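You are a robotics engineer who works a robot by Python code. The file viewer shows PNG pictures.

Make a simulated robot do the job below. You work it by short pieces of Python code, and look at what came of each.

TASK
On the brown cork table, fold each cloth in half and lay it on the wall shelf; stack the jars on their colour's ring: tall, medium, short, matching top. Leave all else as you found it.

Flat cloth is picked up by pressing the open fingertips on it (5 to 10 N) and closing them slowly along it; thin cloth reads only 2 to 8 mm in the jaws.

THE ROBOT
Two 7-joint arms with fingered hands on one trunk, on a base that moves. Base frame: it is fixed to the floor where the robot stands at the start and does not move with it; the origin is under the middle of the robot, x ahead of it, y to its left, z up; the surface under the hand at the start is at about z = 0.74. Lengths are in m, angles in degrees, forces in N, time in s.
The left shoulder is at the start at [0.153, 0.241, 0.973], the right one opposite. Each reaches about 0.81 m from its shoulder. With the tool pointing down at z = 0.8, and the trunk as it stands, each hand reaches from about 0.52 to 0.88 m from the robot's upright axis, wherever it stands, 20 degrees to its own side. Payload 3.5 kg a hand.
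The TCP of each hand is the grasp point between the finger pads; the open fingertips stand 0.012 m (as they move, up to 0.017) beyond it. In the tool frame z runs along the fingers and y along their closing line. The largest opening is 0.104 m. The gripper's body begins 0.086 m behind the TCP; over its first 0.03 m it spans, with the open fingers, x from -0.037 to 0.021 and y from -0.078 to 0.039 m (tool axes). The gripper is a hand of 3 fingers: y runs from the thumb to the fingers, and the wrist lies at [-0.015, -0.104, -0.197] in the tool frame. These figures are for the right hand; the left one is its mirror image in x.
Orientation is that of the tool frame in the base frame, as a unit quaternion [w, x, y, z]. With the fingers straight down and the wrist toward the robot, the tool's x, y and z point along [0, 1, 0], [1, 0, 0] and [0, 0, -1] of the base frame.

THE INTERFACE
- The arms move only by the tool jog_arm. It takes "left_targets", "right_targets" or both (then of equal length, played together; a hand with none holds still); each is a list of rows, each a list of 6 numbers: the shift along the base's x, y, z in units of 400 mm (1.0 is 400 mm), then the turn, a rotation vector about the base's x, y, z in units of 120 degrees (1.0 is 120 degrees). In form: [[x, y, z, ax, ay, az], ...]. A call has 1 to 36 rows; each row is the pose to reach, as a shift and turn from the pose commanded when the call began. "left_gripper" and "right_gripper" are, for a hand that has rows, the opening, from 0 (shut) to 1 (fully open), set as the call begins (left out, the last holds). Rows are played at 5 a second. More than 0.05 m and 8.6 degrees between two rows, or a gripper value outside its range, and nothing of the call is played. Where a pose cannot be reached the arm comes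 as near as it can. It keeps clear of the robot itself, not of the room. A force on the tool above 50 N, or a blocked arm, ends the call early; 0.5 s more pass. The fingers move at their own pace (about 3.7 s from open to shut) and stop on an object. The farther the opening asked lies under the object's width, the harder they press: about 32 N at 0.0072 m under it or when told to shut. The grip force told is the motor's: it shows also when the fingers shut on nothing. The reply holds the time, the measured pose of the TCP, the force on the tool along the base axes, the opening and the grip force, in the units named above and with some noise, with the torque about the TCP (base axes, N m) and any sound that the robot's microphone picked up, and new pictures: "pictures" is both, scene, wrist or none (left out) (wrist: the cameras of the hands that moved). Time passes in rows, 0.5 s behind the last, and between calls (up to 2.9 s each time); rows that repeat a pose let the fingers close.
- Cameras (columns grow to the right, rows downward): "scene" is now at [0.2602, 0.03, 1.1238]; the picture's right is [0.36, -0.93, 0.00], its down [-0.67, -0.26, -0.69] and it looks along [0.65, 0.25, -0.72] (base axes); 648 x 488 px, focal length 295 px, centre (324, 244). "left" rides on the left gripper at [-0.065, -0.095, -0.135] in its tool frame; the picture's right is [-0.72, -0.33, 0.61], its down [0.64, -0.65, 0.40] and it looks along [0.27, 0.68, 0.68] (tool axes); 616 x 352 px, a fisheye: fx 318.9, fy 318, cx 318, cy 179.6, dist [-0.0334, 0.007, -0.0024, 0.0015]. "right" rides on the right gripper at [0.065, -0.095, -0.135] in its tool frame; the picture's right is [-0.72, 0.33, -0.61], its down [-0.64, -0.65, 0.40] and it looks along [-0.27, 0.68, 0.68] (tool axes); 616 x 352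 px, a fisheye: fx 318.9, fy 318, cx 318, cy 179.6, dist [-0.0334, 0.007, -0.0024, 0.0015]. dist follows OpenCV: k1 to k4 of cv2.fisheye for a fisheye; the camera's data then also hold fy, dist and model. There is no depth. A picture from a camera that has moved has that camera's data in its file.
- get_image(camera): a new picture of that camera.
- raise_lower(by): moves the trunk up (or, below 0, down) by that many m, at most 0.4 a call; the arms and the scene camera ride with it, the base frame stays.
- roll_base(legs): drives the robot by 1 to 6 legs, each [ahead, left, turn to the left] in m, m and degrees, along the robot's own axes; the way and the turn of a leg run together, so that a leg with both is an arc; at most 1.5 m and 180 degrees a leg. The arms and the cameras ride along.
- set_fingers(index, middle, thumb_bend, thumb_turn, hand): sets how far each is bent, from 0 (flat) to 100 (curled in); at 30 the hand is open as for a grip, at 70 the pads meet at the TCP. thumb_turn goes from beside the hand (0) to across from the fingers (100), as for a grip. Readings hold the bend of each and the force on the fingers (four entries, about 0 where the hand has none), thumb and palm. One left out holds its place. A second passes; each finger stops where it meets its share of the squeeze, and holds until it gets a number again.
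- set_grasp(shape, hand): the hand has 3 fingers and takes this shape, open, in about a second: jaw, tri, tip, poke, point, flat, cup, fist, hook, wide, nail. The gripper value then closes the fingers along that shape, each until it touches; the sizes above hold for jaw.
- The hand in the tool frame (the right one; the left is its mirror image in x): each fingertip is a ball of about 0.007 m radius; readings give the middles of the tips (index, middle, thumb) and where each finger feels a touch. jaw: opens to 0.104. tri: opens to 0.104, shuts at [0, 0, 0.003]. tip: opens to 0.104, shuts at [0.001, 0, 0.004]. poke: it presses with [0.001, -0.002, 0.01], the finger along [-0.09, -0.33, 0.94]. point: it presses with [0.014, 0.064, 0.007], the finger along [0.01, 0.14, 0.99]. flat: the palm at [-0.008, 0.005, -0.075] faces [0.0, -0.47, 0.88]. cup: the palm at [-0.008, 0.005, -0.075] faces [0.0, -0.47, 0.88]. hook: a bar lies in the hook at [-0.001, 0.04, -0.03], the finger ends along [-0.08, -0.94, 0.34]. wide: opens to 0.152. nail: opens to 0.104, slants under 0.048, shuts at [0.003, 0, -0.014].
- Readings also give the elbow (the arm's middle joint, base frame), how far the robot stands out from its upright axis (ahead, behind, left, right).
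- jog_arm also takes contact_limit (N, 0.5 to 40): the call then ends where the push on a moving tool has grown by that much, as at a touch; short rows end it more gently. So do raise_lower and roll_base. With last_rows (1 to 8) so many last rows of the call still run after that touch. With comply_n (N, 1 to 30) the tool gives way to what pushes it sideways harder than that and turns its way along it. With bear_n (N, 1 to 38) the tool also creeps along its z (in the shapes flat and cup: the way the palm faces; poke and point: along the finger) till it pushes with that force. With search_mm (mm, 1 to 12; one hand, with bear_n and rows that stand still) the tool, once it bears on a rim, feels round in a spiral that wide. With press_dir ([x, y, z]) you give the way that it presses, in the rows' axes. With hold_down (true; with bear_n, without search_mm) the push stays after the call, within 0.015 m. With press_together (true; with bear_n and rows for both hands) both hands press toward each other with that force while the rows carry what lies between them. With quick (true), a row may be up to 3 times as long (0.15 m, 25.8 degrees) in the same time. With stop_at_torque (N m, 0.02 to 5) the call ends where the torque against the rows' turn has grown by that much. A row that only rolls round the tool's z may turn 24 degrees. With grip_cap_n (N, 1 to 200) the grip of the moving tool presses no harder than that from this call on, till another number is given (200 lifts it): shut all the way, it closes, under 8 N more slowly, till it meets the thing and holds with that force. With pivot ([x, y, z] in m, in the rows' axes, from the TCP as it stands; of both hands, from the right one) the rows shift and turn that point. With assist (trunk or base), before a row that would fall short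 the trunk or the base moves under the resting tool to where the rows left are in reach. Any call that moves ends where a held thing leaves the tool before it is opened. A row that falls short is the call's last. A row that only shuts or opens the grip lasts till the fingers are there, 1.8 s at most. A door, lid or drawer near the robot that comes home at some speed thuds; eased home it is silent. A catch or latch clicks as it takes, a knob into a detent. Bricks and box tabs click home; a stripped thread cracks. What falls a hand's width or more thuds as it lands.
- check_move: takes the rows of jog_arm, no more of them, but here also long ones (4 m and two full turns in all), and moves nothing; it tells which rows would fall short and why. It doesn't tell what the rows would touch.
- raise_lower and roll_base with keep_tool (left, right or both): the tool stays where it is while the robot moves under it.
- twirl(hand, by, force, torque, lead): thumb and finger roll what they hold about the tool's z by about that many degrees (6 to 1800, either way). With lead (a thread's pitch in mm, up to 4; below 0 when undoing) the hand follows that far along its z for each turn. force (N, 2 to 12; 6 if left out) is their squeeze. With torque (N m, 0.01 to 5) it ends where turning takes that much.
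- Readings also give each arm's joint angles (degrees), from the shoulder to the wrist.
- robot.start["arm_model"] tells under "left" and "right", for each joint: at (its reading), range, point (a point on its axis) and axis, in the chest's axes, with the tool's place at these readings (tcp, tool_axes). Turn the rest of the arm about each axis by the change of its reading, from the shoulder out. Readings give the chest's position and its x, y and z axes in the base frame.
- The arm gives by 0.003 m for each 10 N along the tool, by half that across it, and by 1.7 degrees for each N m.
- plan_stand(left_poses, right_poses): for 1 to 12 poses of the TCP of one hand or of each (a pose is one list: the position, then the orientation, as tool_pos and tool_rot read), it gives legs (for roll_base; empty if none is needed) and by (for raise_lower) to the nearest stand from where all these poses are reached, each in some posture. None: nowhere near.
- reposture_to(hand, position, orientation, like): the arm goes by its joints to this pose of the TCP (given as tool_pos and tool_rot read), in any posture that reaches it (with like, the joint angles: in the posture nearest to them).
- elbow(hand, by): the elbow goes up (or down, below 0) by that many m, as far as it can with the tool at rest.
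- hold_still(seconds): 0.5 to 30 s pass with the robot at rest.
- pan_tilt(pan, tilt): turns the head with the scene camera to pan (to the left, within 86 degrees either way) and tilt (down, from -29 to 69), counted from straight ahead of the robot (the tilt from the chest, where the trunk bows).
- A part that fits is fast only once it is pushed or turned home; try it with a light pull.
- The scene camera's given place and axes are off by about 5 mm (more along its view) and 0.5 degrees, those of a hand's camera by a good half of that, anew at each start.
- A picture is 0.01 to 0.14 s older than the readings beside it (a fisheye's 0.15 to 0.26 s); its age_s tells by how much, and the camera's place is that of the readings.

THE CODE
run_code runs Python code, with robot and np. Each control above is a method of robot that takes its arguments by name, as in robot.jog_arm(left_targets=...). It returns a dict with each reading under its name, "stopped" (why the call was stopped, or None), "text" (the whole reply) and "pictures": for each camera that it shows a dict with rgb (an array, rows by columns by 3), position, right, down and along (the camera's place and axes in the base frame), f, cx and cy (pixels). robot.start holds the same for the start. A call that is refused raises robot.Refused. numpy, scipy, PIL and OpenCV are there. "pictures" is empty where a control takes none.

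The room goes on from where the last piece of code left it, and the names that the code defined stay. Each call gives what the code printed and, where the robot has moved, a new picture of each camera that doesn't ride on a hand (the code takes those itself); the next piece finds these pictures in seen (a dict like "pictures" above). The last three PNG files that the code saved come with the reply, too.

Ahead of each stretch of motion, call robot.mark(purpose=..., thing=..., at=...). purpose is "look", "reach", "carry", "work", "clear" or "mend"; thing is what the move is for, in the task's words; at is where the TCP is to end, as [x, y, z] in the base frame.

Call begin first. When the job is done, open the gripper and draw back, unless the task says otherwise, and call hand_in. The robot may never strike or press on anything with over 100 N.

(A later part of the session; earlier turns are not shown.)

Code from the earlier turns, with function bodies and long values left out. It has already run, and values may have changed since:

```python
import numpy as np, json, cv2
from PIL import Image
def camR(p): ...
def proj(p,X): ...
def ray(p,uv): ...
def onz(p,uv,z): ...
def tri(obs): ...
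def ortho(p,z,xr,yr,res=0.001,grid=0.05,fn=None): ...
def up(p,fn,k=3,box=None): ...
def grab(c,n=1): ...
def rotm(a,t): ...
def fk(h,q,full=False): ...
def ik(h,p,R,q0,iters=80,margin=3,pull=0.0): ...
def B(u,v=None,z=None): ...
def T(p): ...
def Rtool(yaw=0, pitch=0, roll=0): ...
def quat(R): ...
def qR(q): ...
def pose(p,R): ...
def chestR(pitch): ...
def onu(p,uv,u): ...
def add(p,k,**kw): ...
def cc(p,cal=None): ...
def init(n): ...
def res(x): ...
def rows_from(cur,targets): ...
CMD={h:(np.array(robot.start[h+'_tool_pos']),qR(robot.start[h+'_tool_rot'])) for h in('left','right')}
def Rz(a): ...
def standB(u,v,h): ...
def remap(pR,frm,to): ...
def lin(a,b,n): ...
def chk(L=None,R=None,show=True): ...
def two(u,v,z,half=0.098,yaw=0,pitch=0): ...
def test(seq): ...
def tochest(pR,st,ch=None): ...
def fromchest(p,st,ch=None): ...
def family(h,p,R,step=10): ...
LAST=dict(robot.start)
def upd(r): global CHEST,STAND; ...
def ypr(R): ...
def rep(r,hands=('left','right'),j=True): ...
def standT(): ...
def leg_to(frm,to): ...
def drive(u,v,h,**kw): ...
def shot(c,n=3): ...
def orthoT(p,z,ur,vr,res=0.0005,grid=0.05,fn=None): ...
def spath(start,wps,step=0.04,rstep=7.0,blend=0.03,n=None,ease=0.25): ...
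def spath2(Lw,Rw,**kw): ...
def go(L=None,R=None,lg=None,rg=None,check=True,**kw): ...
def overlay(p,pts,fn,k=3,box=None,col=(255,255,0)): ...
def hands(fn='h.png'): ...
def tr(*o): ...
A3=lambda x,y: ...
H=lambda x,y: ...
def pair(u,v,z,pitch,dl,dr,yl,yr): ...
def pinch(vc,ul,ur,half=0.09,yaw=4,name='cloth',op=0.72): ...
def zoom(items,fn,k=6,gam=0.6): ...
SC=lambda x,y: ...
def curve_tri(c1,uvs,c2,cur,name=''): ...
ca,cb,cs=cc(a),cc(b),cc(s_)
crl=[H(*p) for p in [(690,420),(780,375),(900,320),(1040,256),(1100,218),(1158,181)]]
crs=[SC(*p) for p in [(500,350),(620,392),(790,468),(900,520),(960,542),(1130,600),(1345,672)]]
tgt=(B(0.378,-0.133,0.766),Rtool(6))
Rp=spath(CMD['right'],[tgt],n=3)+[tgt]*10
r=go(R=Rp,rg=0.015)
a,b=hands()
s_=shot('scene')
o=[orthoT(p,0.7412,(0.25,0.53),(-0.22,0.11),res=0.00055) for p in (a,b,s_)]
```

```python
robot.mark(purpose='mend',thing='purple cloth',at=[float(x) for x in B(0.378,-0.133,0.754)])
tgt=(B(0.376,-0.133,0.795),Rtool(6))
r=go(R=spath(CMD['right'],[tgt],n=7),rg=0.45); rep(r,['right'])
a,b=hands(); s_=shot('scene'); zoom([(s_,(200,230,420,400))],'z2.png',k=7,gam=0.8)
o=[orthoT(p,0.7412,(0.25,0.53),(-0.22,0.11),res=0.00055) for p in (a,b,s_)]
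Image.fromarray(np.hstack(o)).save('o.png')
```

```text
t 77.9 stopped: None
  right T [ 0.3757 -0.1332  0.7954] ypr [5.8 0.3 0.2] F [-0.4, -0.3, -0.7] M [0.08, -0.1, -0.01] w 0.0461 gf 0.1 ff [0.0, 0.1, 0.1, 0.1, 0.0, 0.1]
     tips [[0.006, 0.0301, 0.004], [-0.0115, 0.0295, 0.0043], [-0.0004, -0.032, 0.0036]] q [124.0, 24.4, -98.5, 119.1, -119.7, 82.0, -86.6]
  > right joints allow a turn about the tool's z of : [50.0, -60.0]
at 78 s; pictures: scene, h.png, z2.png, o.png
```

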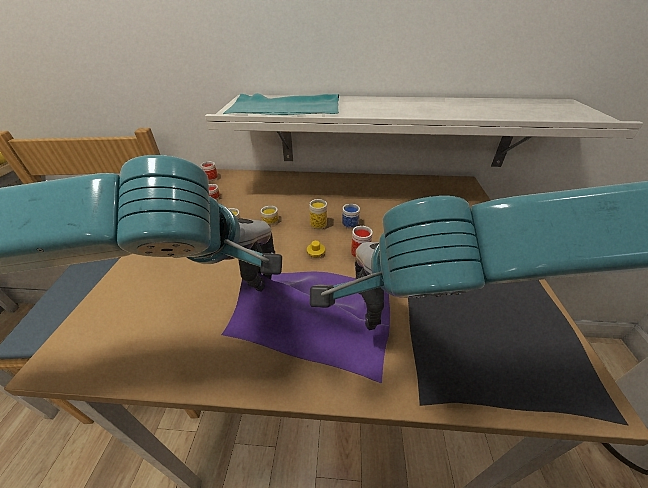

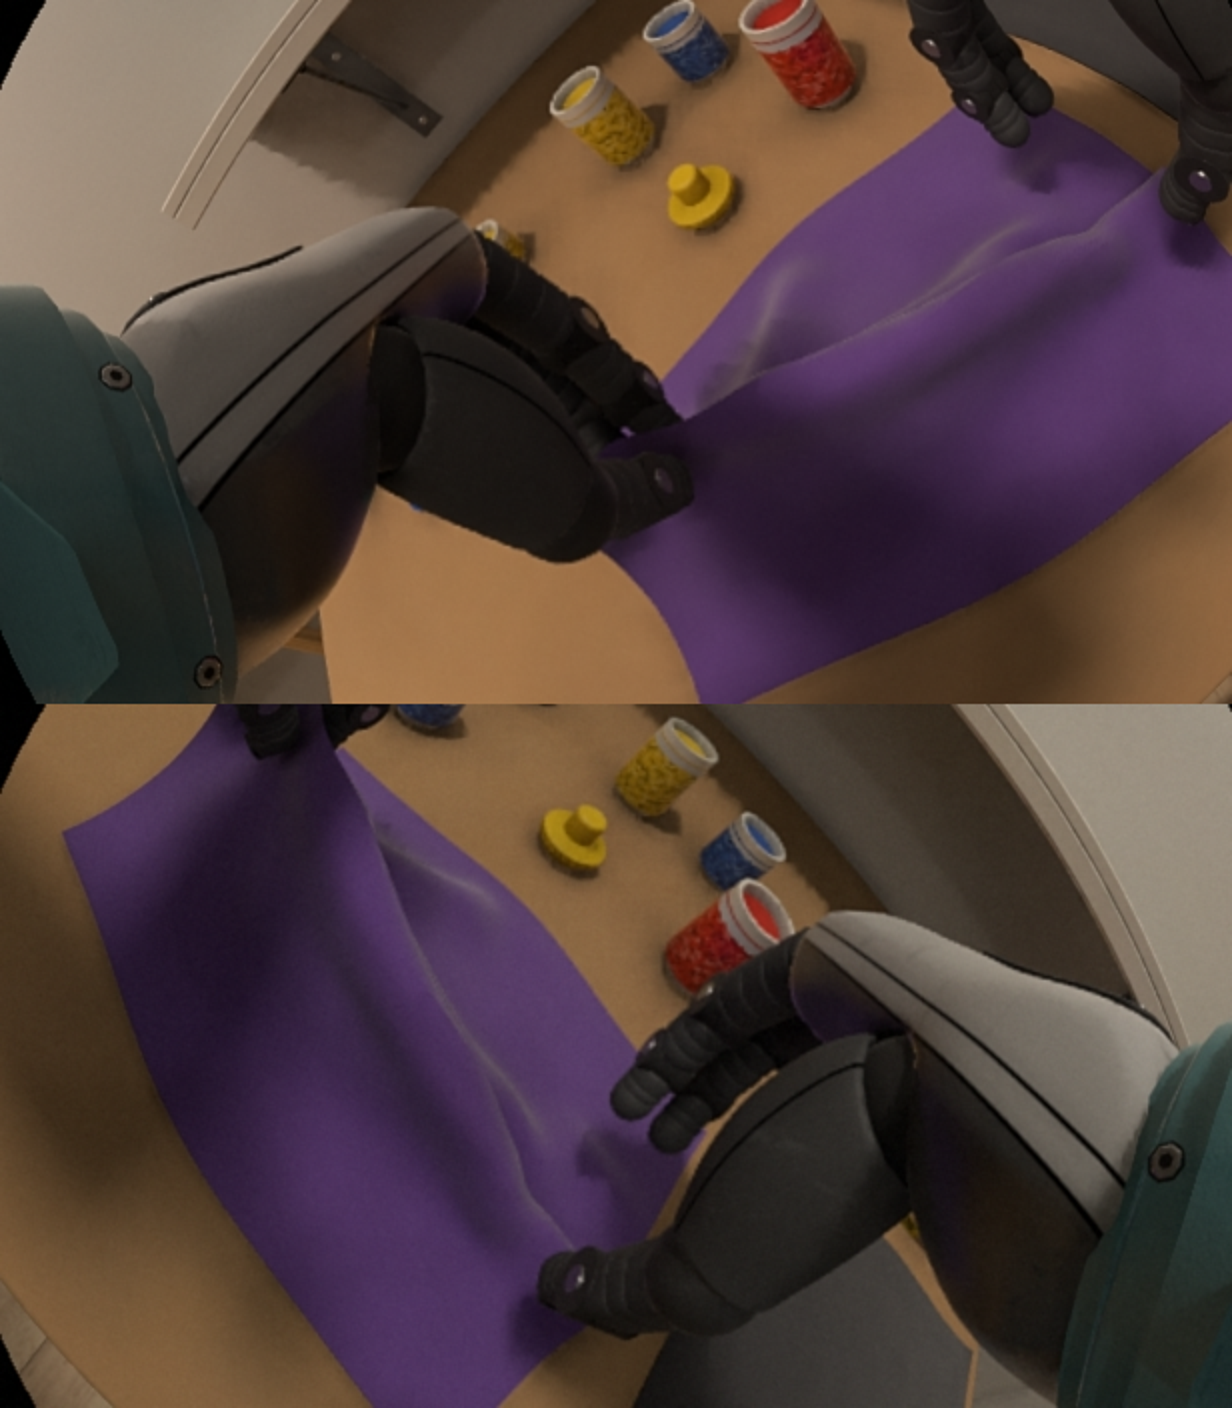

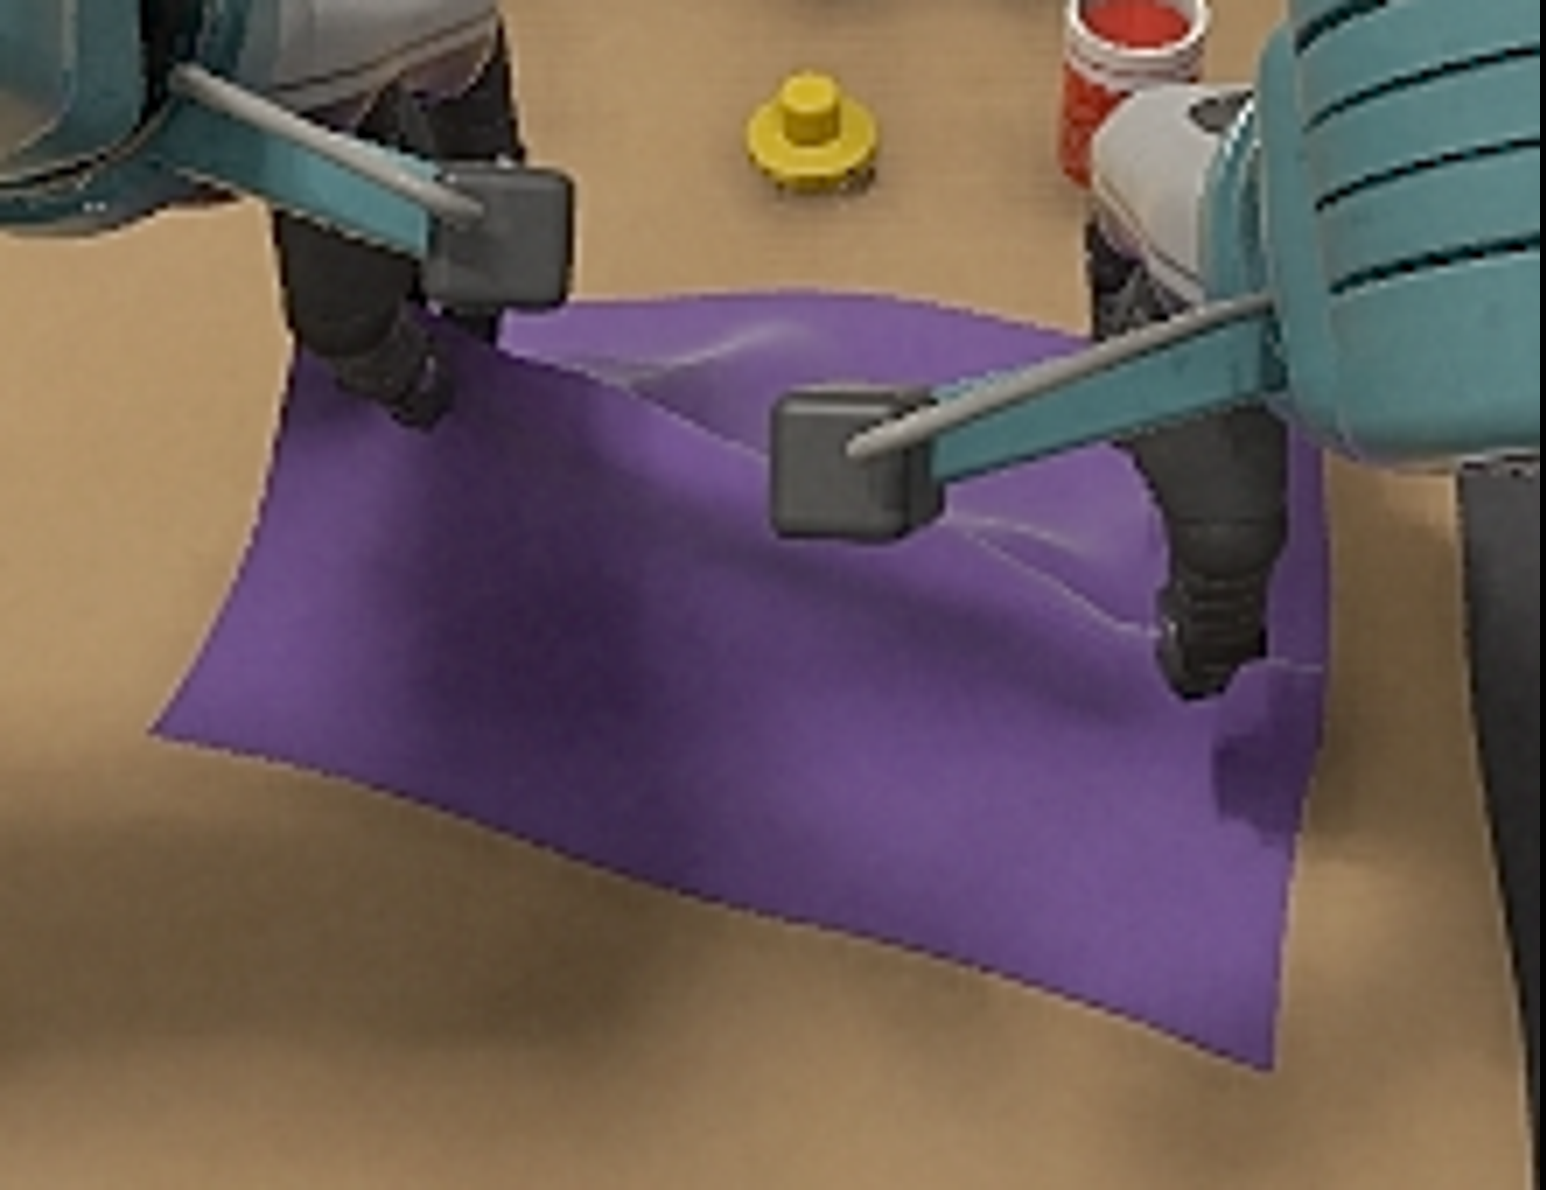

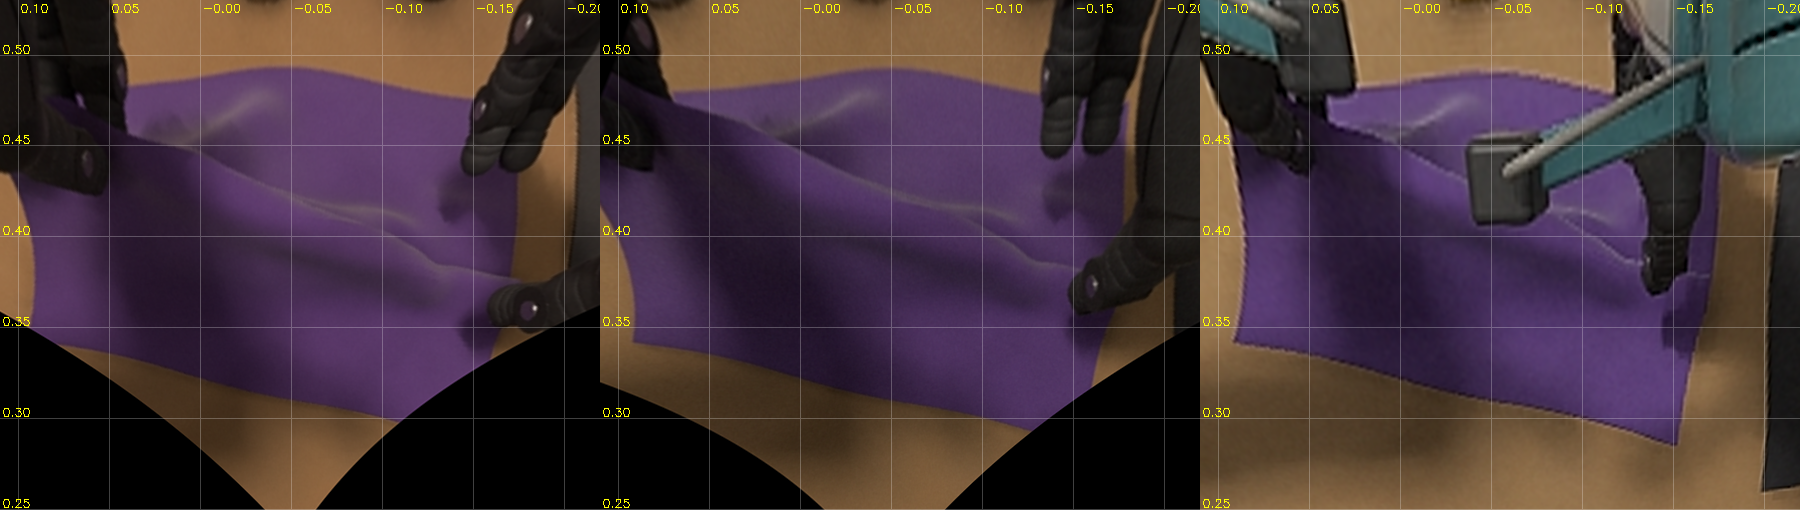

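```python
tgt=(B(0.363,-0.135,0.756),Rtool(4))
robot.mark(purpose='mend',thing='purple cloth',at=[float(x) for x in tgt[0]])
r=go(R=spath(CMD['right'],[(B(0.364,-0.135,0.775),Rtool(4)),tgt],n=5,blend=0.01)); rep(r,['right'])
r=go(R=[CMD['right']]*3,bear_n=6); rep(r,['right'])
r=go(R=[CMD['right']]*11,rg=1.0,bear_n=6); rep(r,['right'])
a,b=hands(); s_=shot('scene'); zoom([(s_,(200,230,420,420))],'z2.png',k=7,gam=0.8)
o=[orthoT(p,0.7412,(0.23,0.53),(-0.22,0.11),res=0.00055) for p in (a,b,s_)]
Image.fromarray(np.hstack(o)).save('o.png')
```

```text
t 79.3 stopped: None
  right T [ 0.3628 -0.1348  0.7561] ypr [ 4.1 -0.  -0.2] F [0.0, 0.0, -0.1] M [0.01, 0.01, 0.02] w 0.0461 gf 0.1 ff [0.0, 0.0, 0.1, 0.0, 0.1, 0.1]
     tips [[0.006, 0.0301, 0.004], [-0.0115, 0.0295, 0.0043], [-0.0004, -0.032, 0.0036]] q [120.0, 23.2, -102.0, 121.3, -125.3, 83.1, -80.6]
  > right joints allow a turn about the tool's z of : [40.0, -60.0]
t 80.1 stopped: None
  right T [ 0.3632 -0.1345  0.7521] ypr [ 4.1  0.1 -0.1] F [-0.5, -1.5, 8.2] M [-0.01, 0.23, 0.04] w 0.0466 gf 0.1 ff [0.0, 0.0, 0.0, 0.0, 0.0, 0.1]
     tips [[0.006, 0.0301, 0.004], [-0.0115, 0.0295, 0.0043], [-0.0004, -0.032, 0.0036]] q [119.5, 23.2, -102.4, 121.1, -126.1, 82.8, -80.4]
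  > left_mean force : [0.22, -0.25, -0.37]
  > right_mean force : [-0.01, -0.43, 1.78]
  > right joints allow a turn about the tool's z of : [40.0, -60.0]
t 87.5 stopped: None
  right T [ 0.3637 -0.1343  0.751 ] ypr [ 4.1  0.7 -0.2] F [-0.7, -0.5, 6.4] M [0.1, -0.45, 0.01] w 0.0989 gf 0.0 ff [0.0, 0.0, 0.0, 0.0, 0.0, 0.1]
     tips [[0.0065, 0.0587, 0.0031], [-0.0108, 0.059, 0.0036], [-0.0008, -0.06, 0.0019]] q [119.3, 23.0, -102.6, 121.4, -127.1, 83.1, -79.9]
  > left_mean force : [0.25, -0.31, -0.42]
  > right_mean force : [0.24, 0.23, 6.06]
  > right joints allow a turn about the tool's z of : [40.0, -60.0]
at 87 s; pictures: scene, h.png, z2.png, o.png
```

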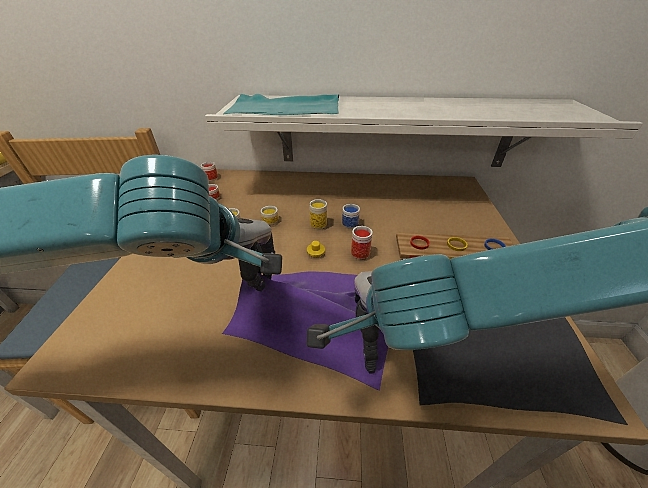

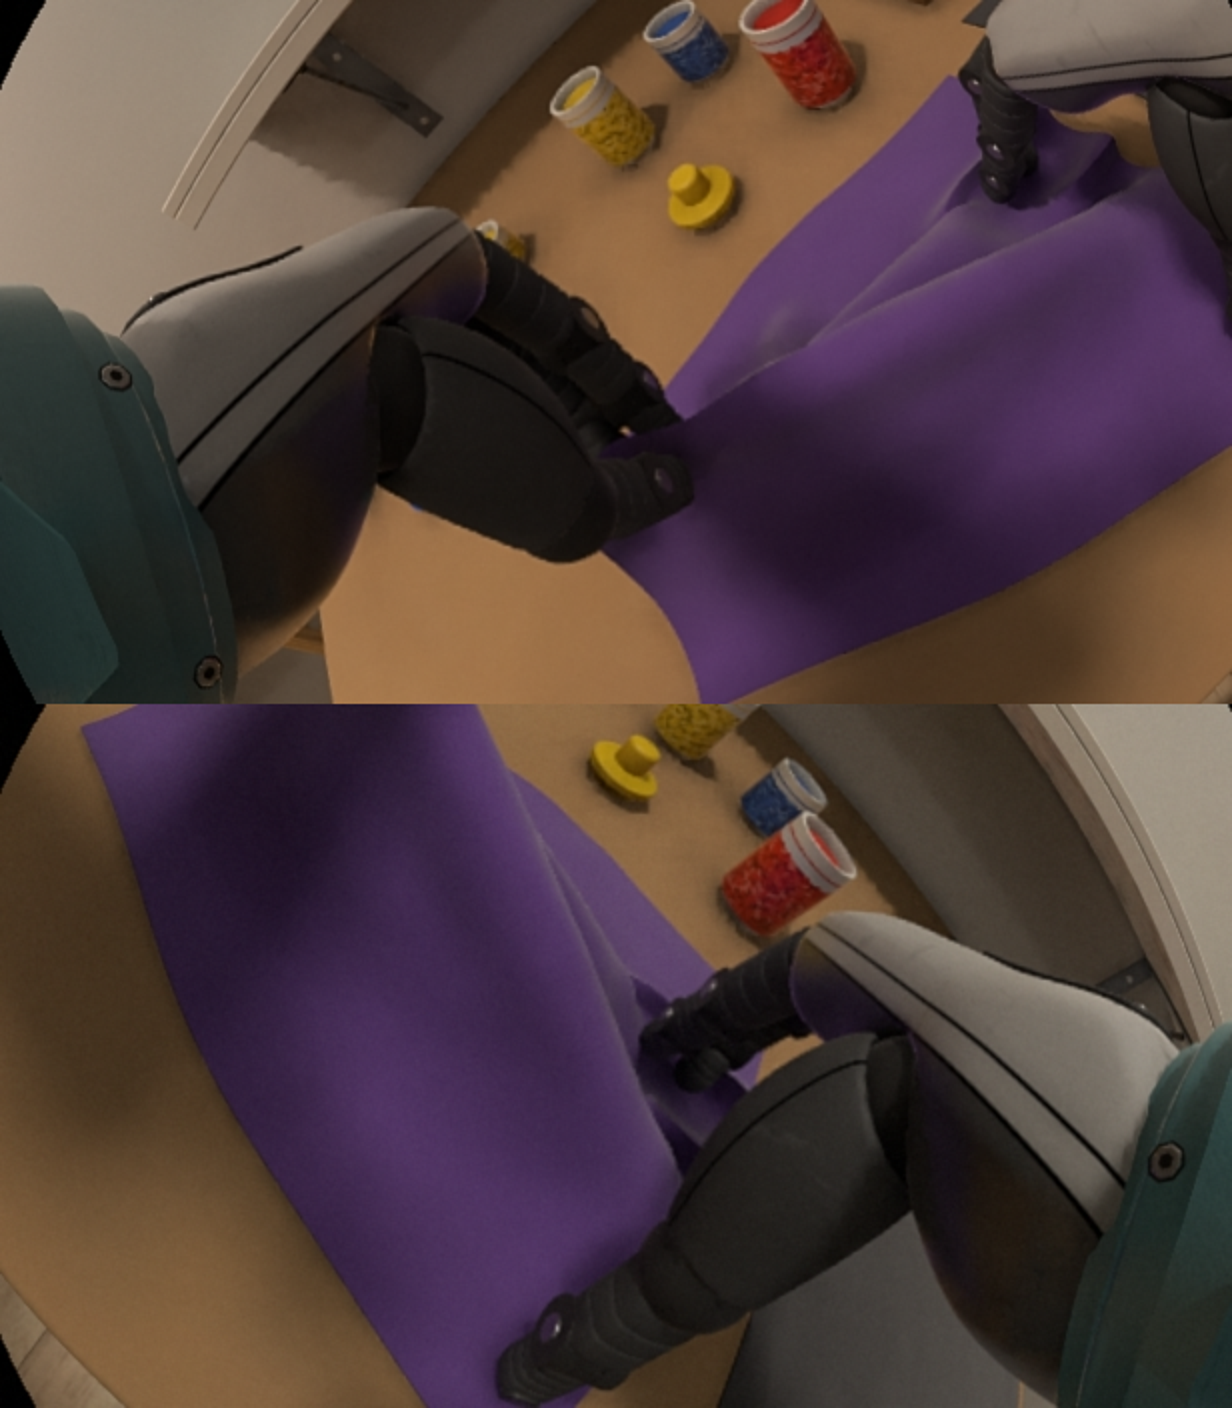

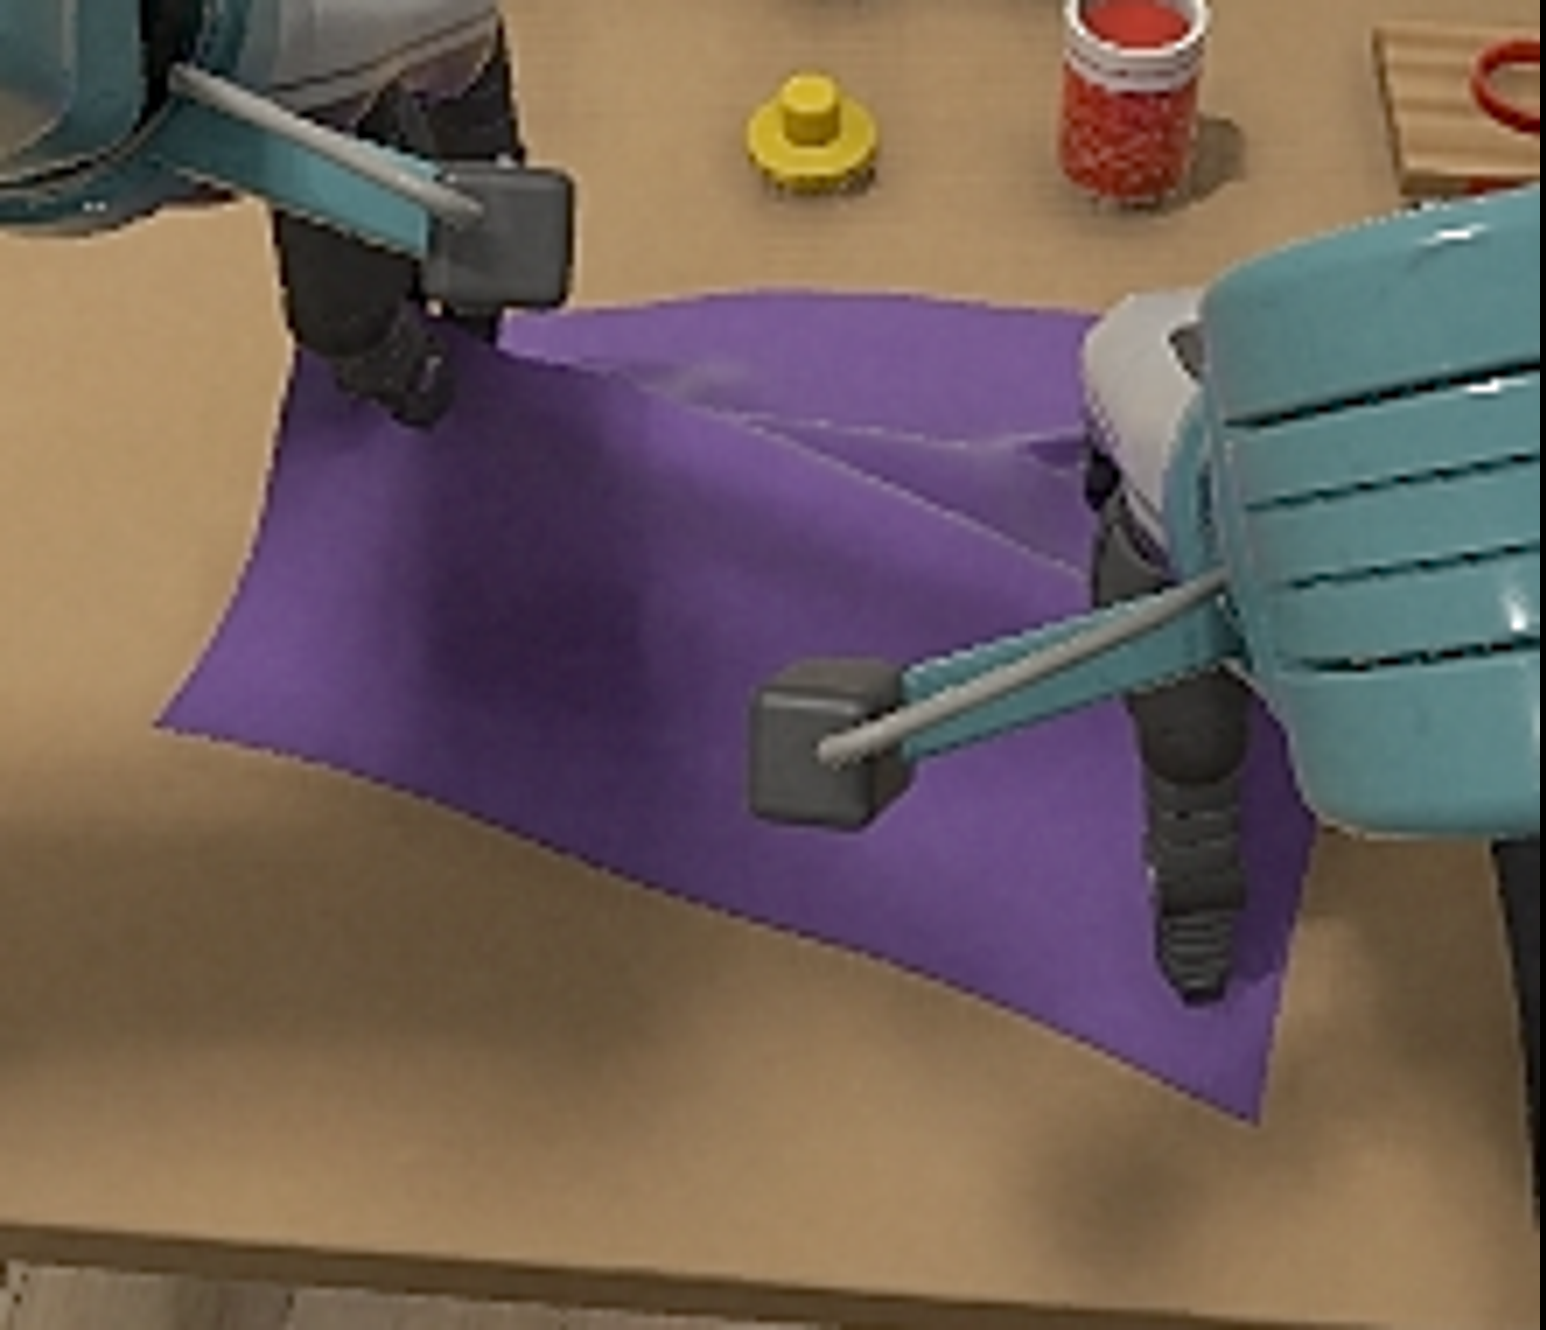

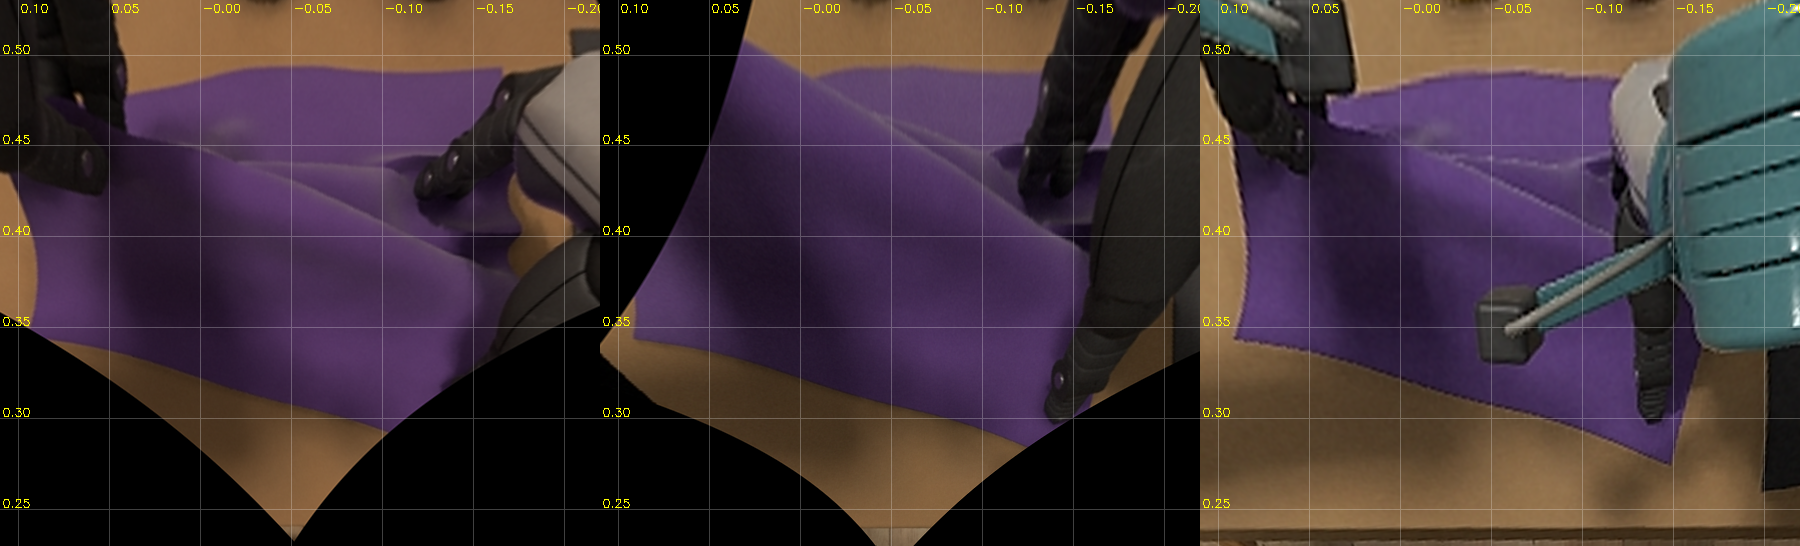

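```python
th=np.array(LAST['right_fingertips'][2]); p,R=CMD['right']; tp=T(p+R@th); print(tp)
def at_tip(u,v,z,Rm,t): return (B(u,v,z)-Rm@t,Rm)
R8=Rtool(4,8)
Rp=lin(CMD['right'],at_tip(tp[0],tp[1],tp[2],R8,th),3)
Rp+=spath(Rp[-1],[at_tip(tp[0]-0.036,tp[1]+0.012,tp[2],R8,th)],n=8)
Lp=spath(CMD['left'],[(B(0.388,0.031,0.782),Rtool(-7))],n=8); Lp+=[Lp[-1]]*3
Rp=[(p_-[0,0,0.0008],R_) for p_,R_ in Rp]
robot.mark(purpose='mend',thing='purple cloth',at=[float(x) for x in Rp[-1][0]])
r=go(Lp,Rp); rep(r)
def looks(box=(200,230,420,420)):
    global a,b,s_,ca,cb,cs
    a,b=hands(); s_=shot('scene'); zoom([(s_,box)],'z2.png',k=7,gam=0.8); ca,cb,cs=cc(a),cc(b),cc(s_)
looks()
o=[orthoT(p,0.7412,(0.21,0.53),(-0.22,0.11),res=0.00055) for p in (a,b,s_)]
Image.fromarray(np.hstack(o)).save('o.png')
```

```text
[ 0.3039 -0.1394  0.7484]
t 90.1 stopped: None
  left T [0.3887 0.0311 0.7823] ypr [-7.1  0.   0.2] F [0.1, -0.4, 0.2] M [0.08, 0.03, 0.03] w 0.0095 gf 9.8 ff [0.1, 0.0, 0.0, 0.0, 0.0, 0.1]
     tips [[-0.007, 0.0089, 0.0043], [0.0106, 0.0124, 0.0016], [-0.0004, -0.0057, 0.0012]] q [109.2, 43.3, -85.3, 124.8, 54.3, -83.3, 75.0]
  right T [ 0.3269 -0.1237  0.7558] ypr [ 4.1  7.  -0.1] F [3.5, -1.4, 4.5] M [0.03, 0.26, 0.13] w 0.0991 gf 0.1 ff [0.1, 0.1, 0.1, 0.0, 0.2, 0.1]
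     tips [[0.0065, 0.0587, 0.0031], [-0.0108, 0.059, 0.0036], [0.003, -0.0593, 0.0011]] q [119.0, 19.1, -103.5, 130.8, -133.7, 92.6, -68.8]
  > left joints allow a turn about the tool's z of : [220.0, -110.0]
  > right joints allow a turn about the tool's z of : [50.0, -70.0]
at 90 s; pictures: scene, h.png, z2.png, o.png
```

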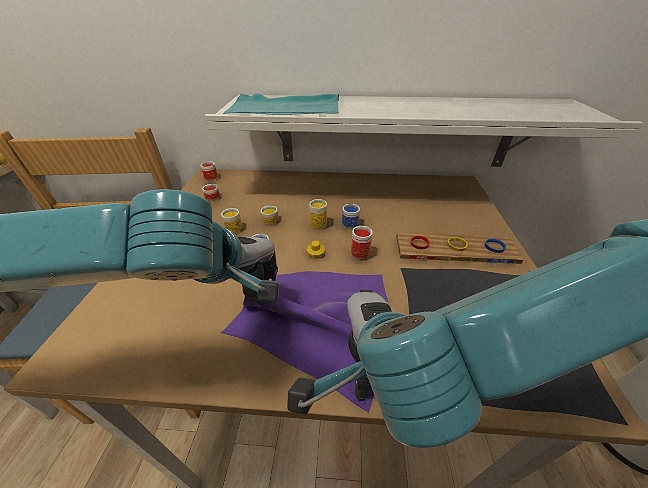

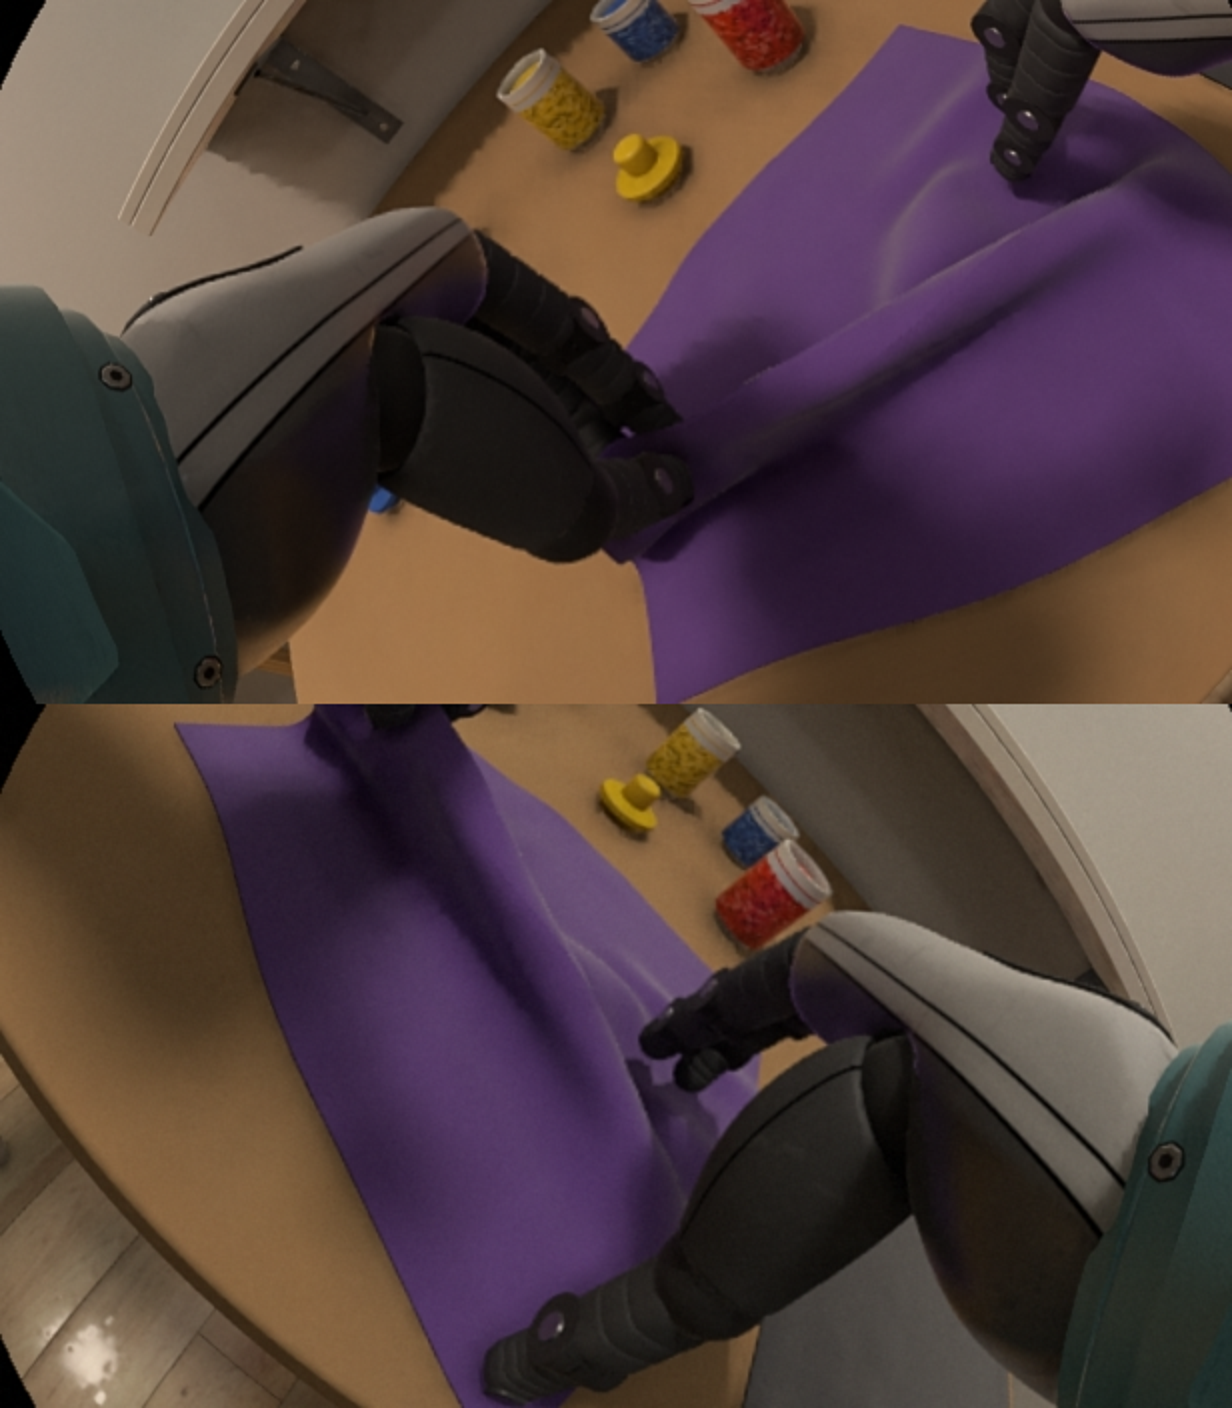

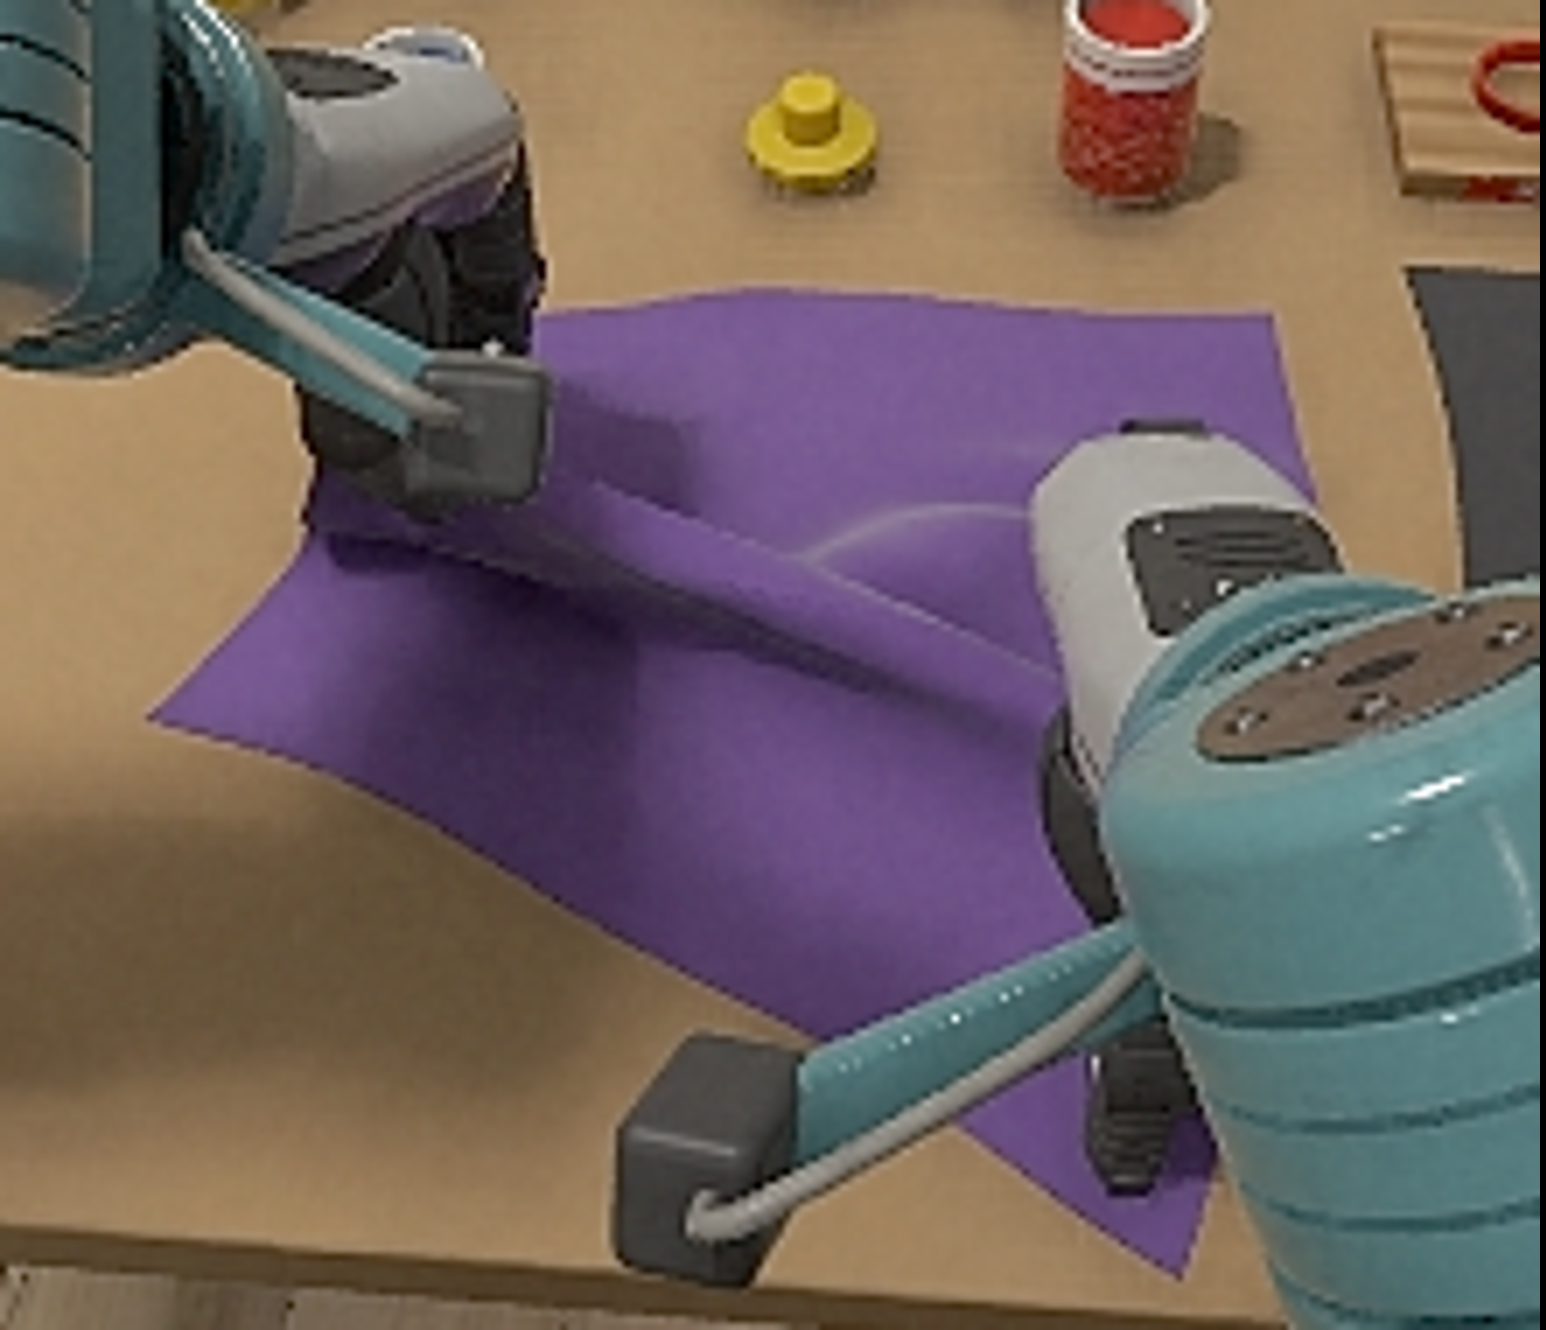

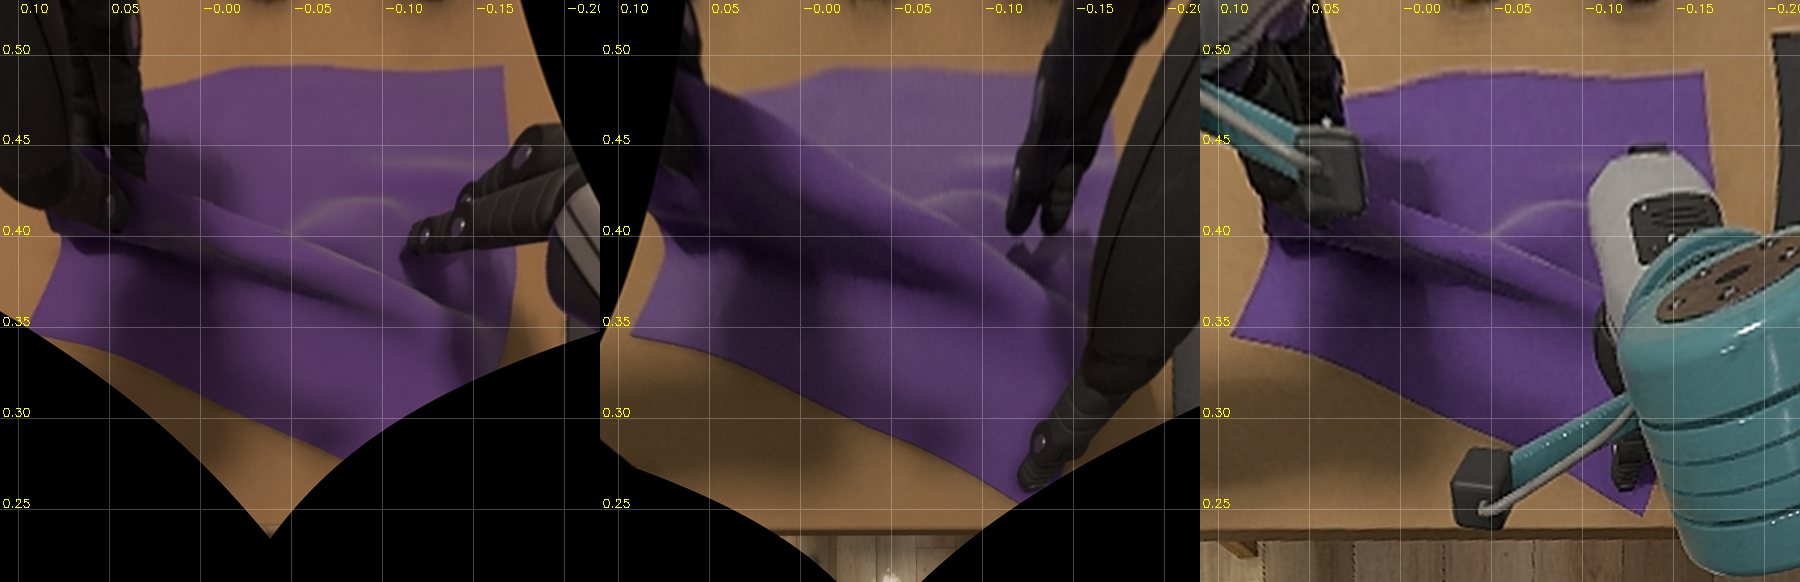

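```python
p,R=CMD['right']
Rp=spath(CMD['right'],[(p+[0,0,0.022],R),(B(0.372,-0.133,0.782),Rtool(1))],n=10,blend=0.012)
Lp=spath(CMD['left'],[(B(0.392,0.031,0.795),Rtool(-10))],n=10)
robot.mark(purpose='mend',thing='purple cloth',at=[float(x) for x in B(0.372,-0.133,0.752)])
r=go(Lp,Rp,rg=0.5); rep(r)
looks()
o=[orthoT(p,0.7412,(0.21,0.53),(-0.22,0.11),res=0.00055) for p in (a,b,s_)]
Image.fromarray(np.hstack(o)).save('o.png')
```

```text
t 92.4 stopped: None
  left T [0.3923 0.0308 0.7943] ypr [-9.8 -0.2  0.2] F [-0.1, -0.4, -0.6] M [0.04, -0.03, 0.01] w 0.0095 gf 10.0 ff [0.0, 0.0, 0.0, 0.0, 0.1, 0.0]
     tips [[-0.007, 0.0089, 0.0043], [0.0106, 0.0124, 0.0016], [-0.0004, -0.0057, 0.0012]] q [110.3, 43.8, -84.0, 123.8, 56.9, -82.0, 70.9]
  right T [ 0.3714 -0.1323  0.7803] ypr [ 1.1  0.2 -0. ] F [-0.7, -0.6, -0.6] M [0.1, -0.12, 0.03] w 0.0519 gf 0.0 ff [0.0, 0.0, 0.0, 0.1, 0.0, 0.0]
     tips [[0.0055, 0.0333, 0.0041], [-0.0112, 0.0334, 0.0049], [-0.0002, -0.0337, 0.0039]] q [121.2, 22.4, -98.3, 119.2, -122.0, 86.4, -81.0]
  > left joints allow a turn about the tool's z of : [220.0, -140.0]
  > right joints allow a turn about the tool's z of : [300.0, -60.0]
at 92 s; pictures: scene, h.png, z2.png, o.png
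```

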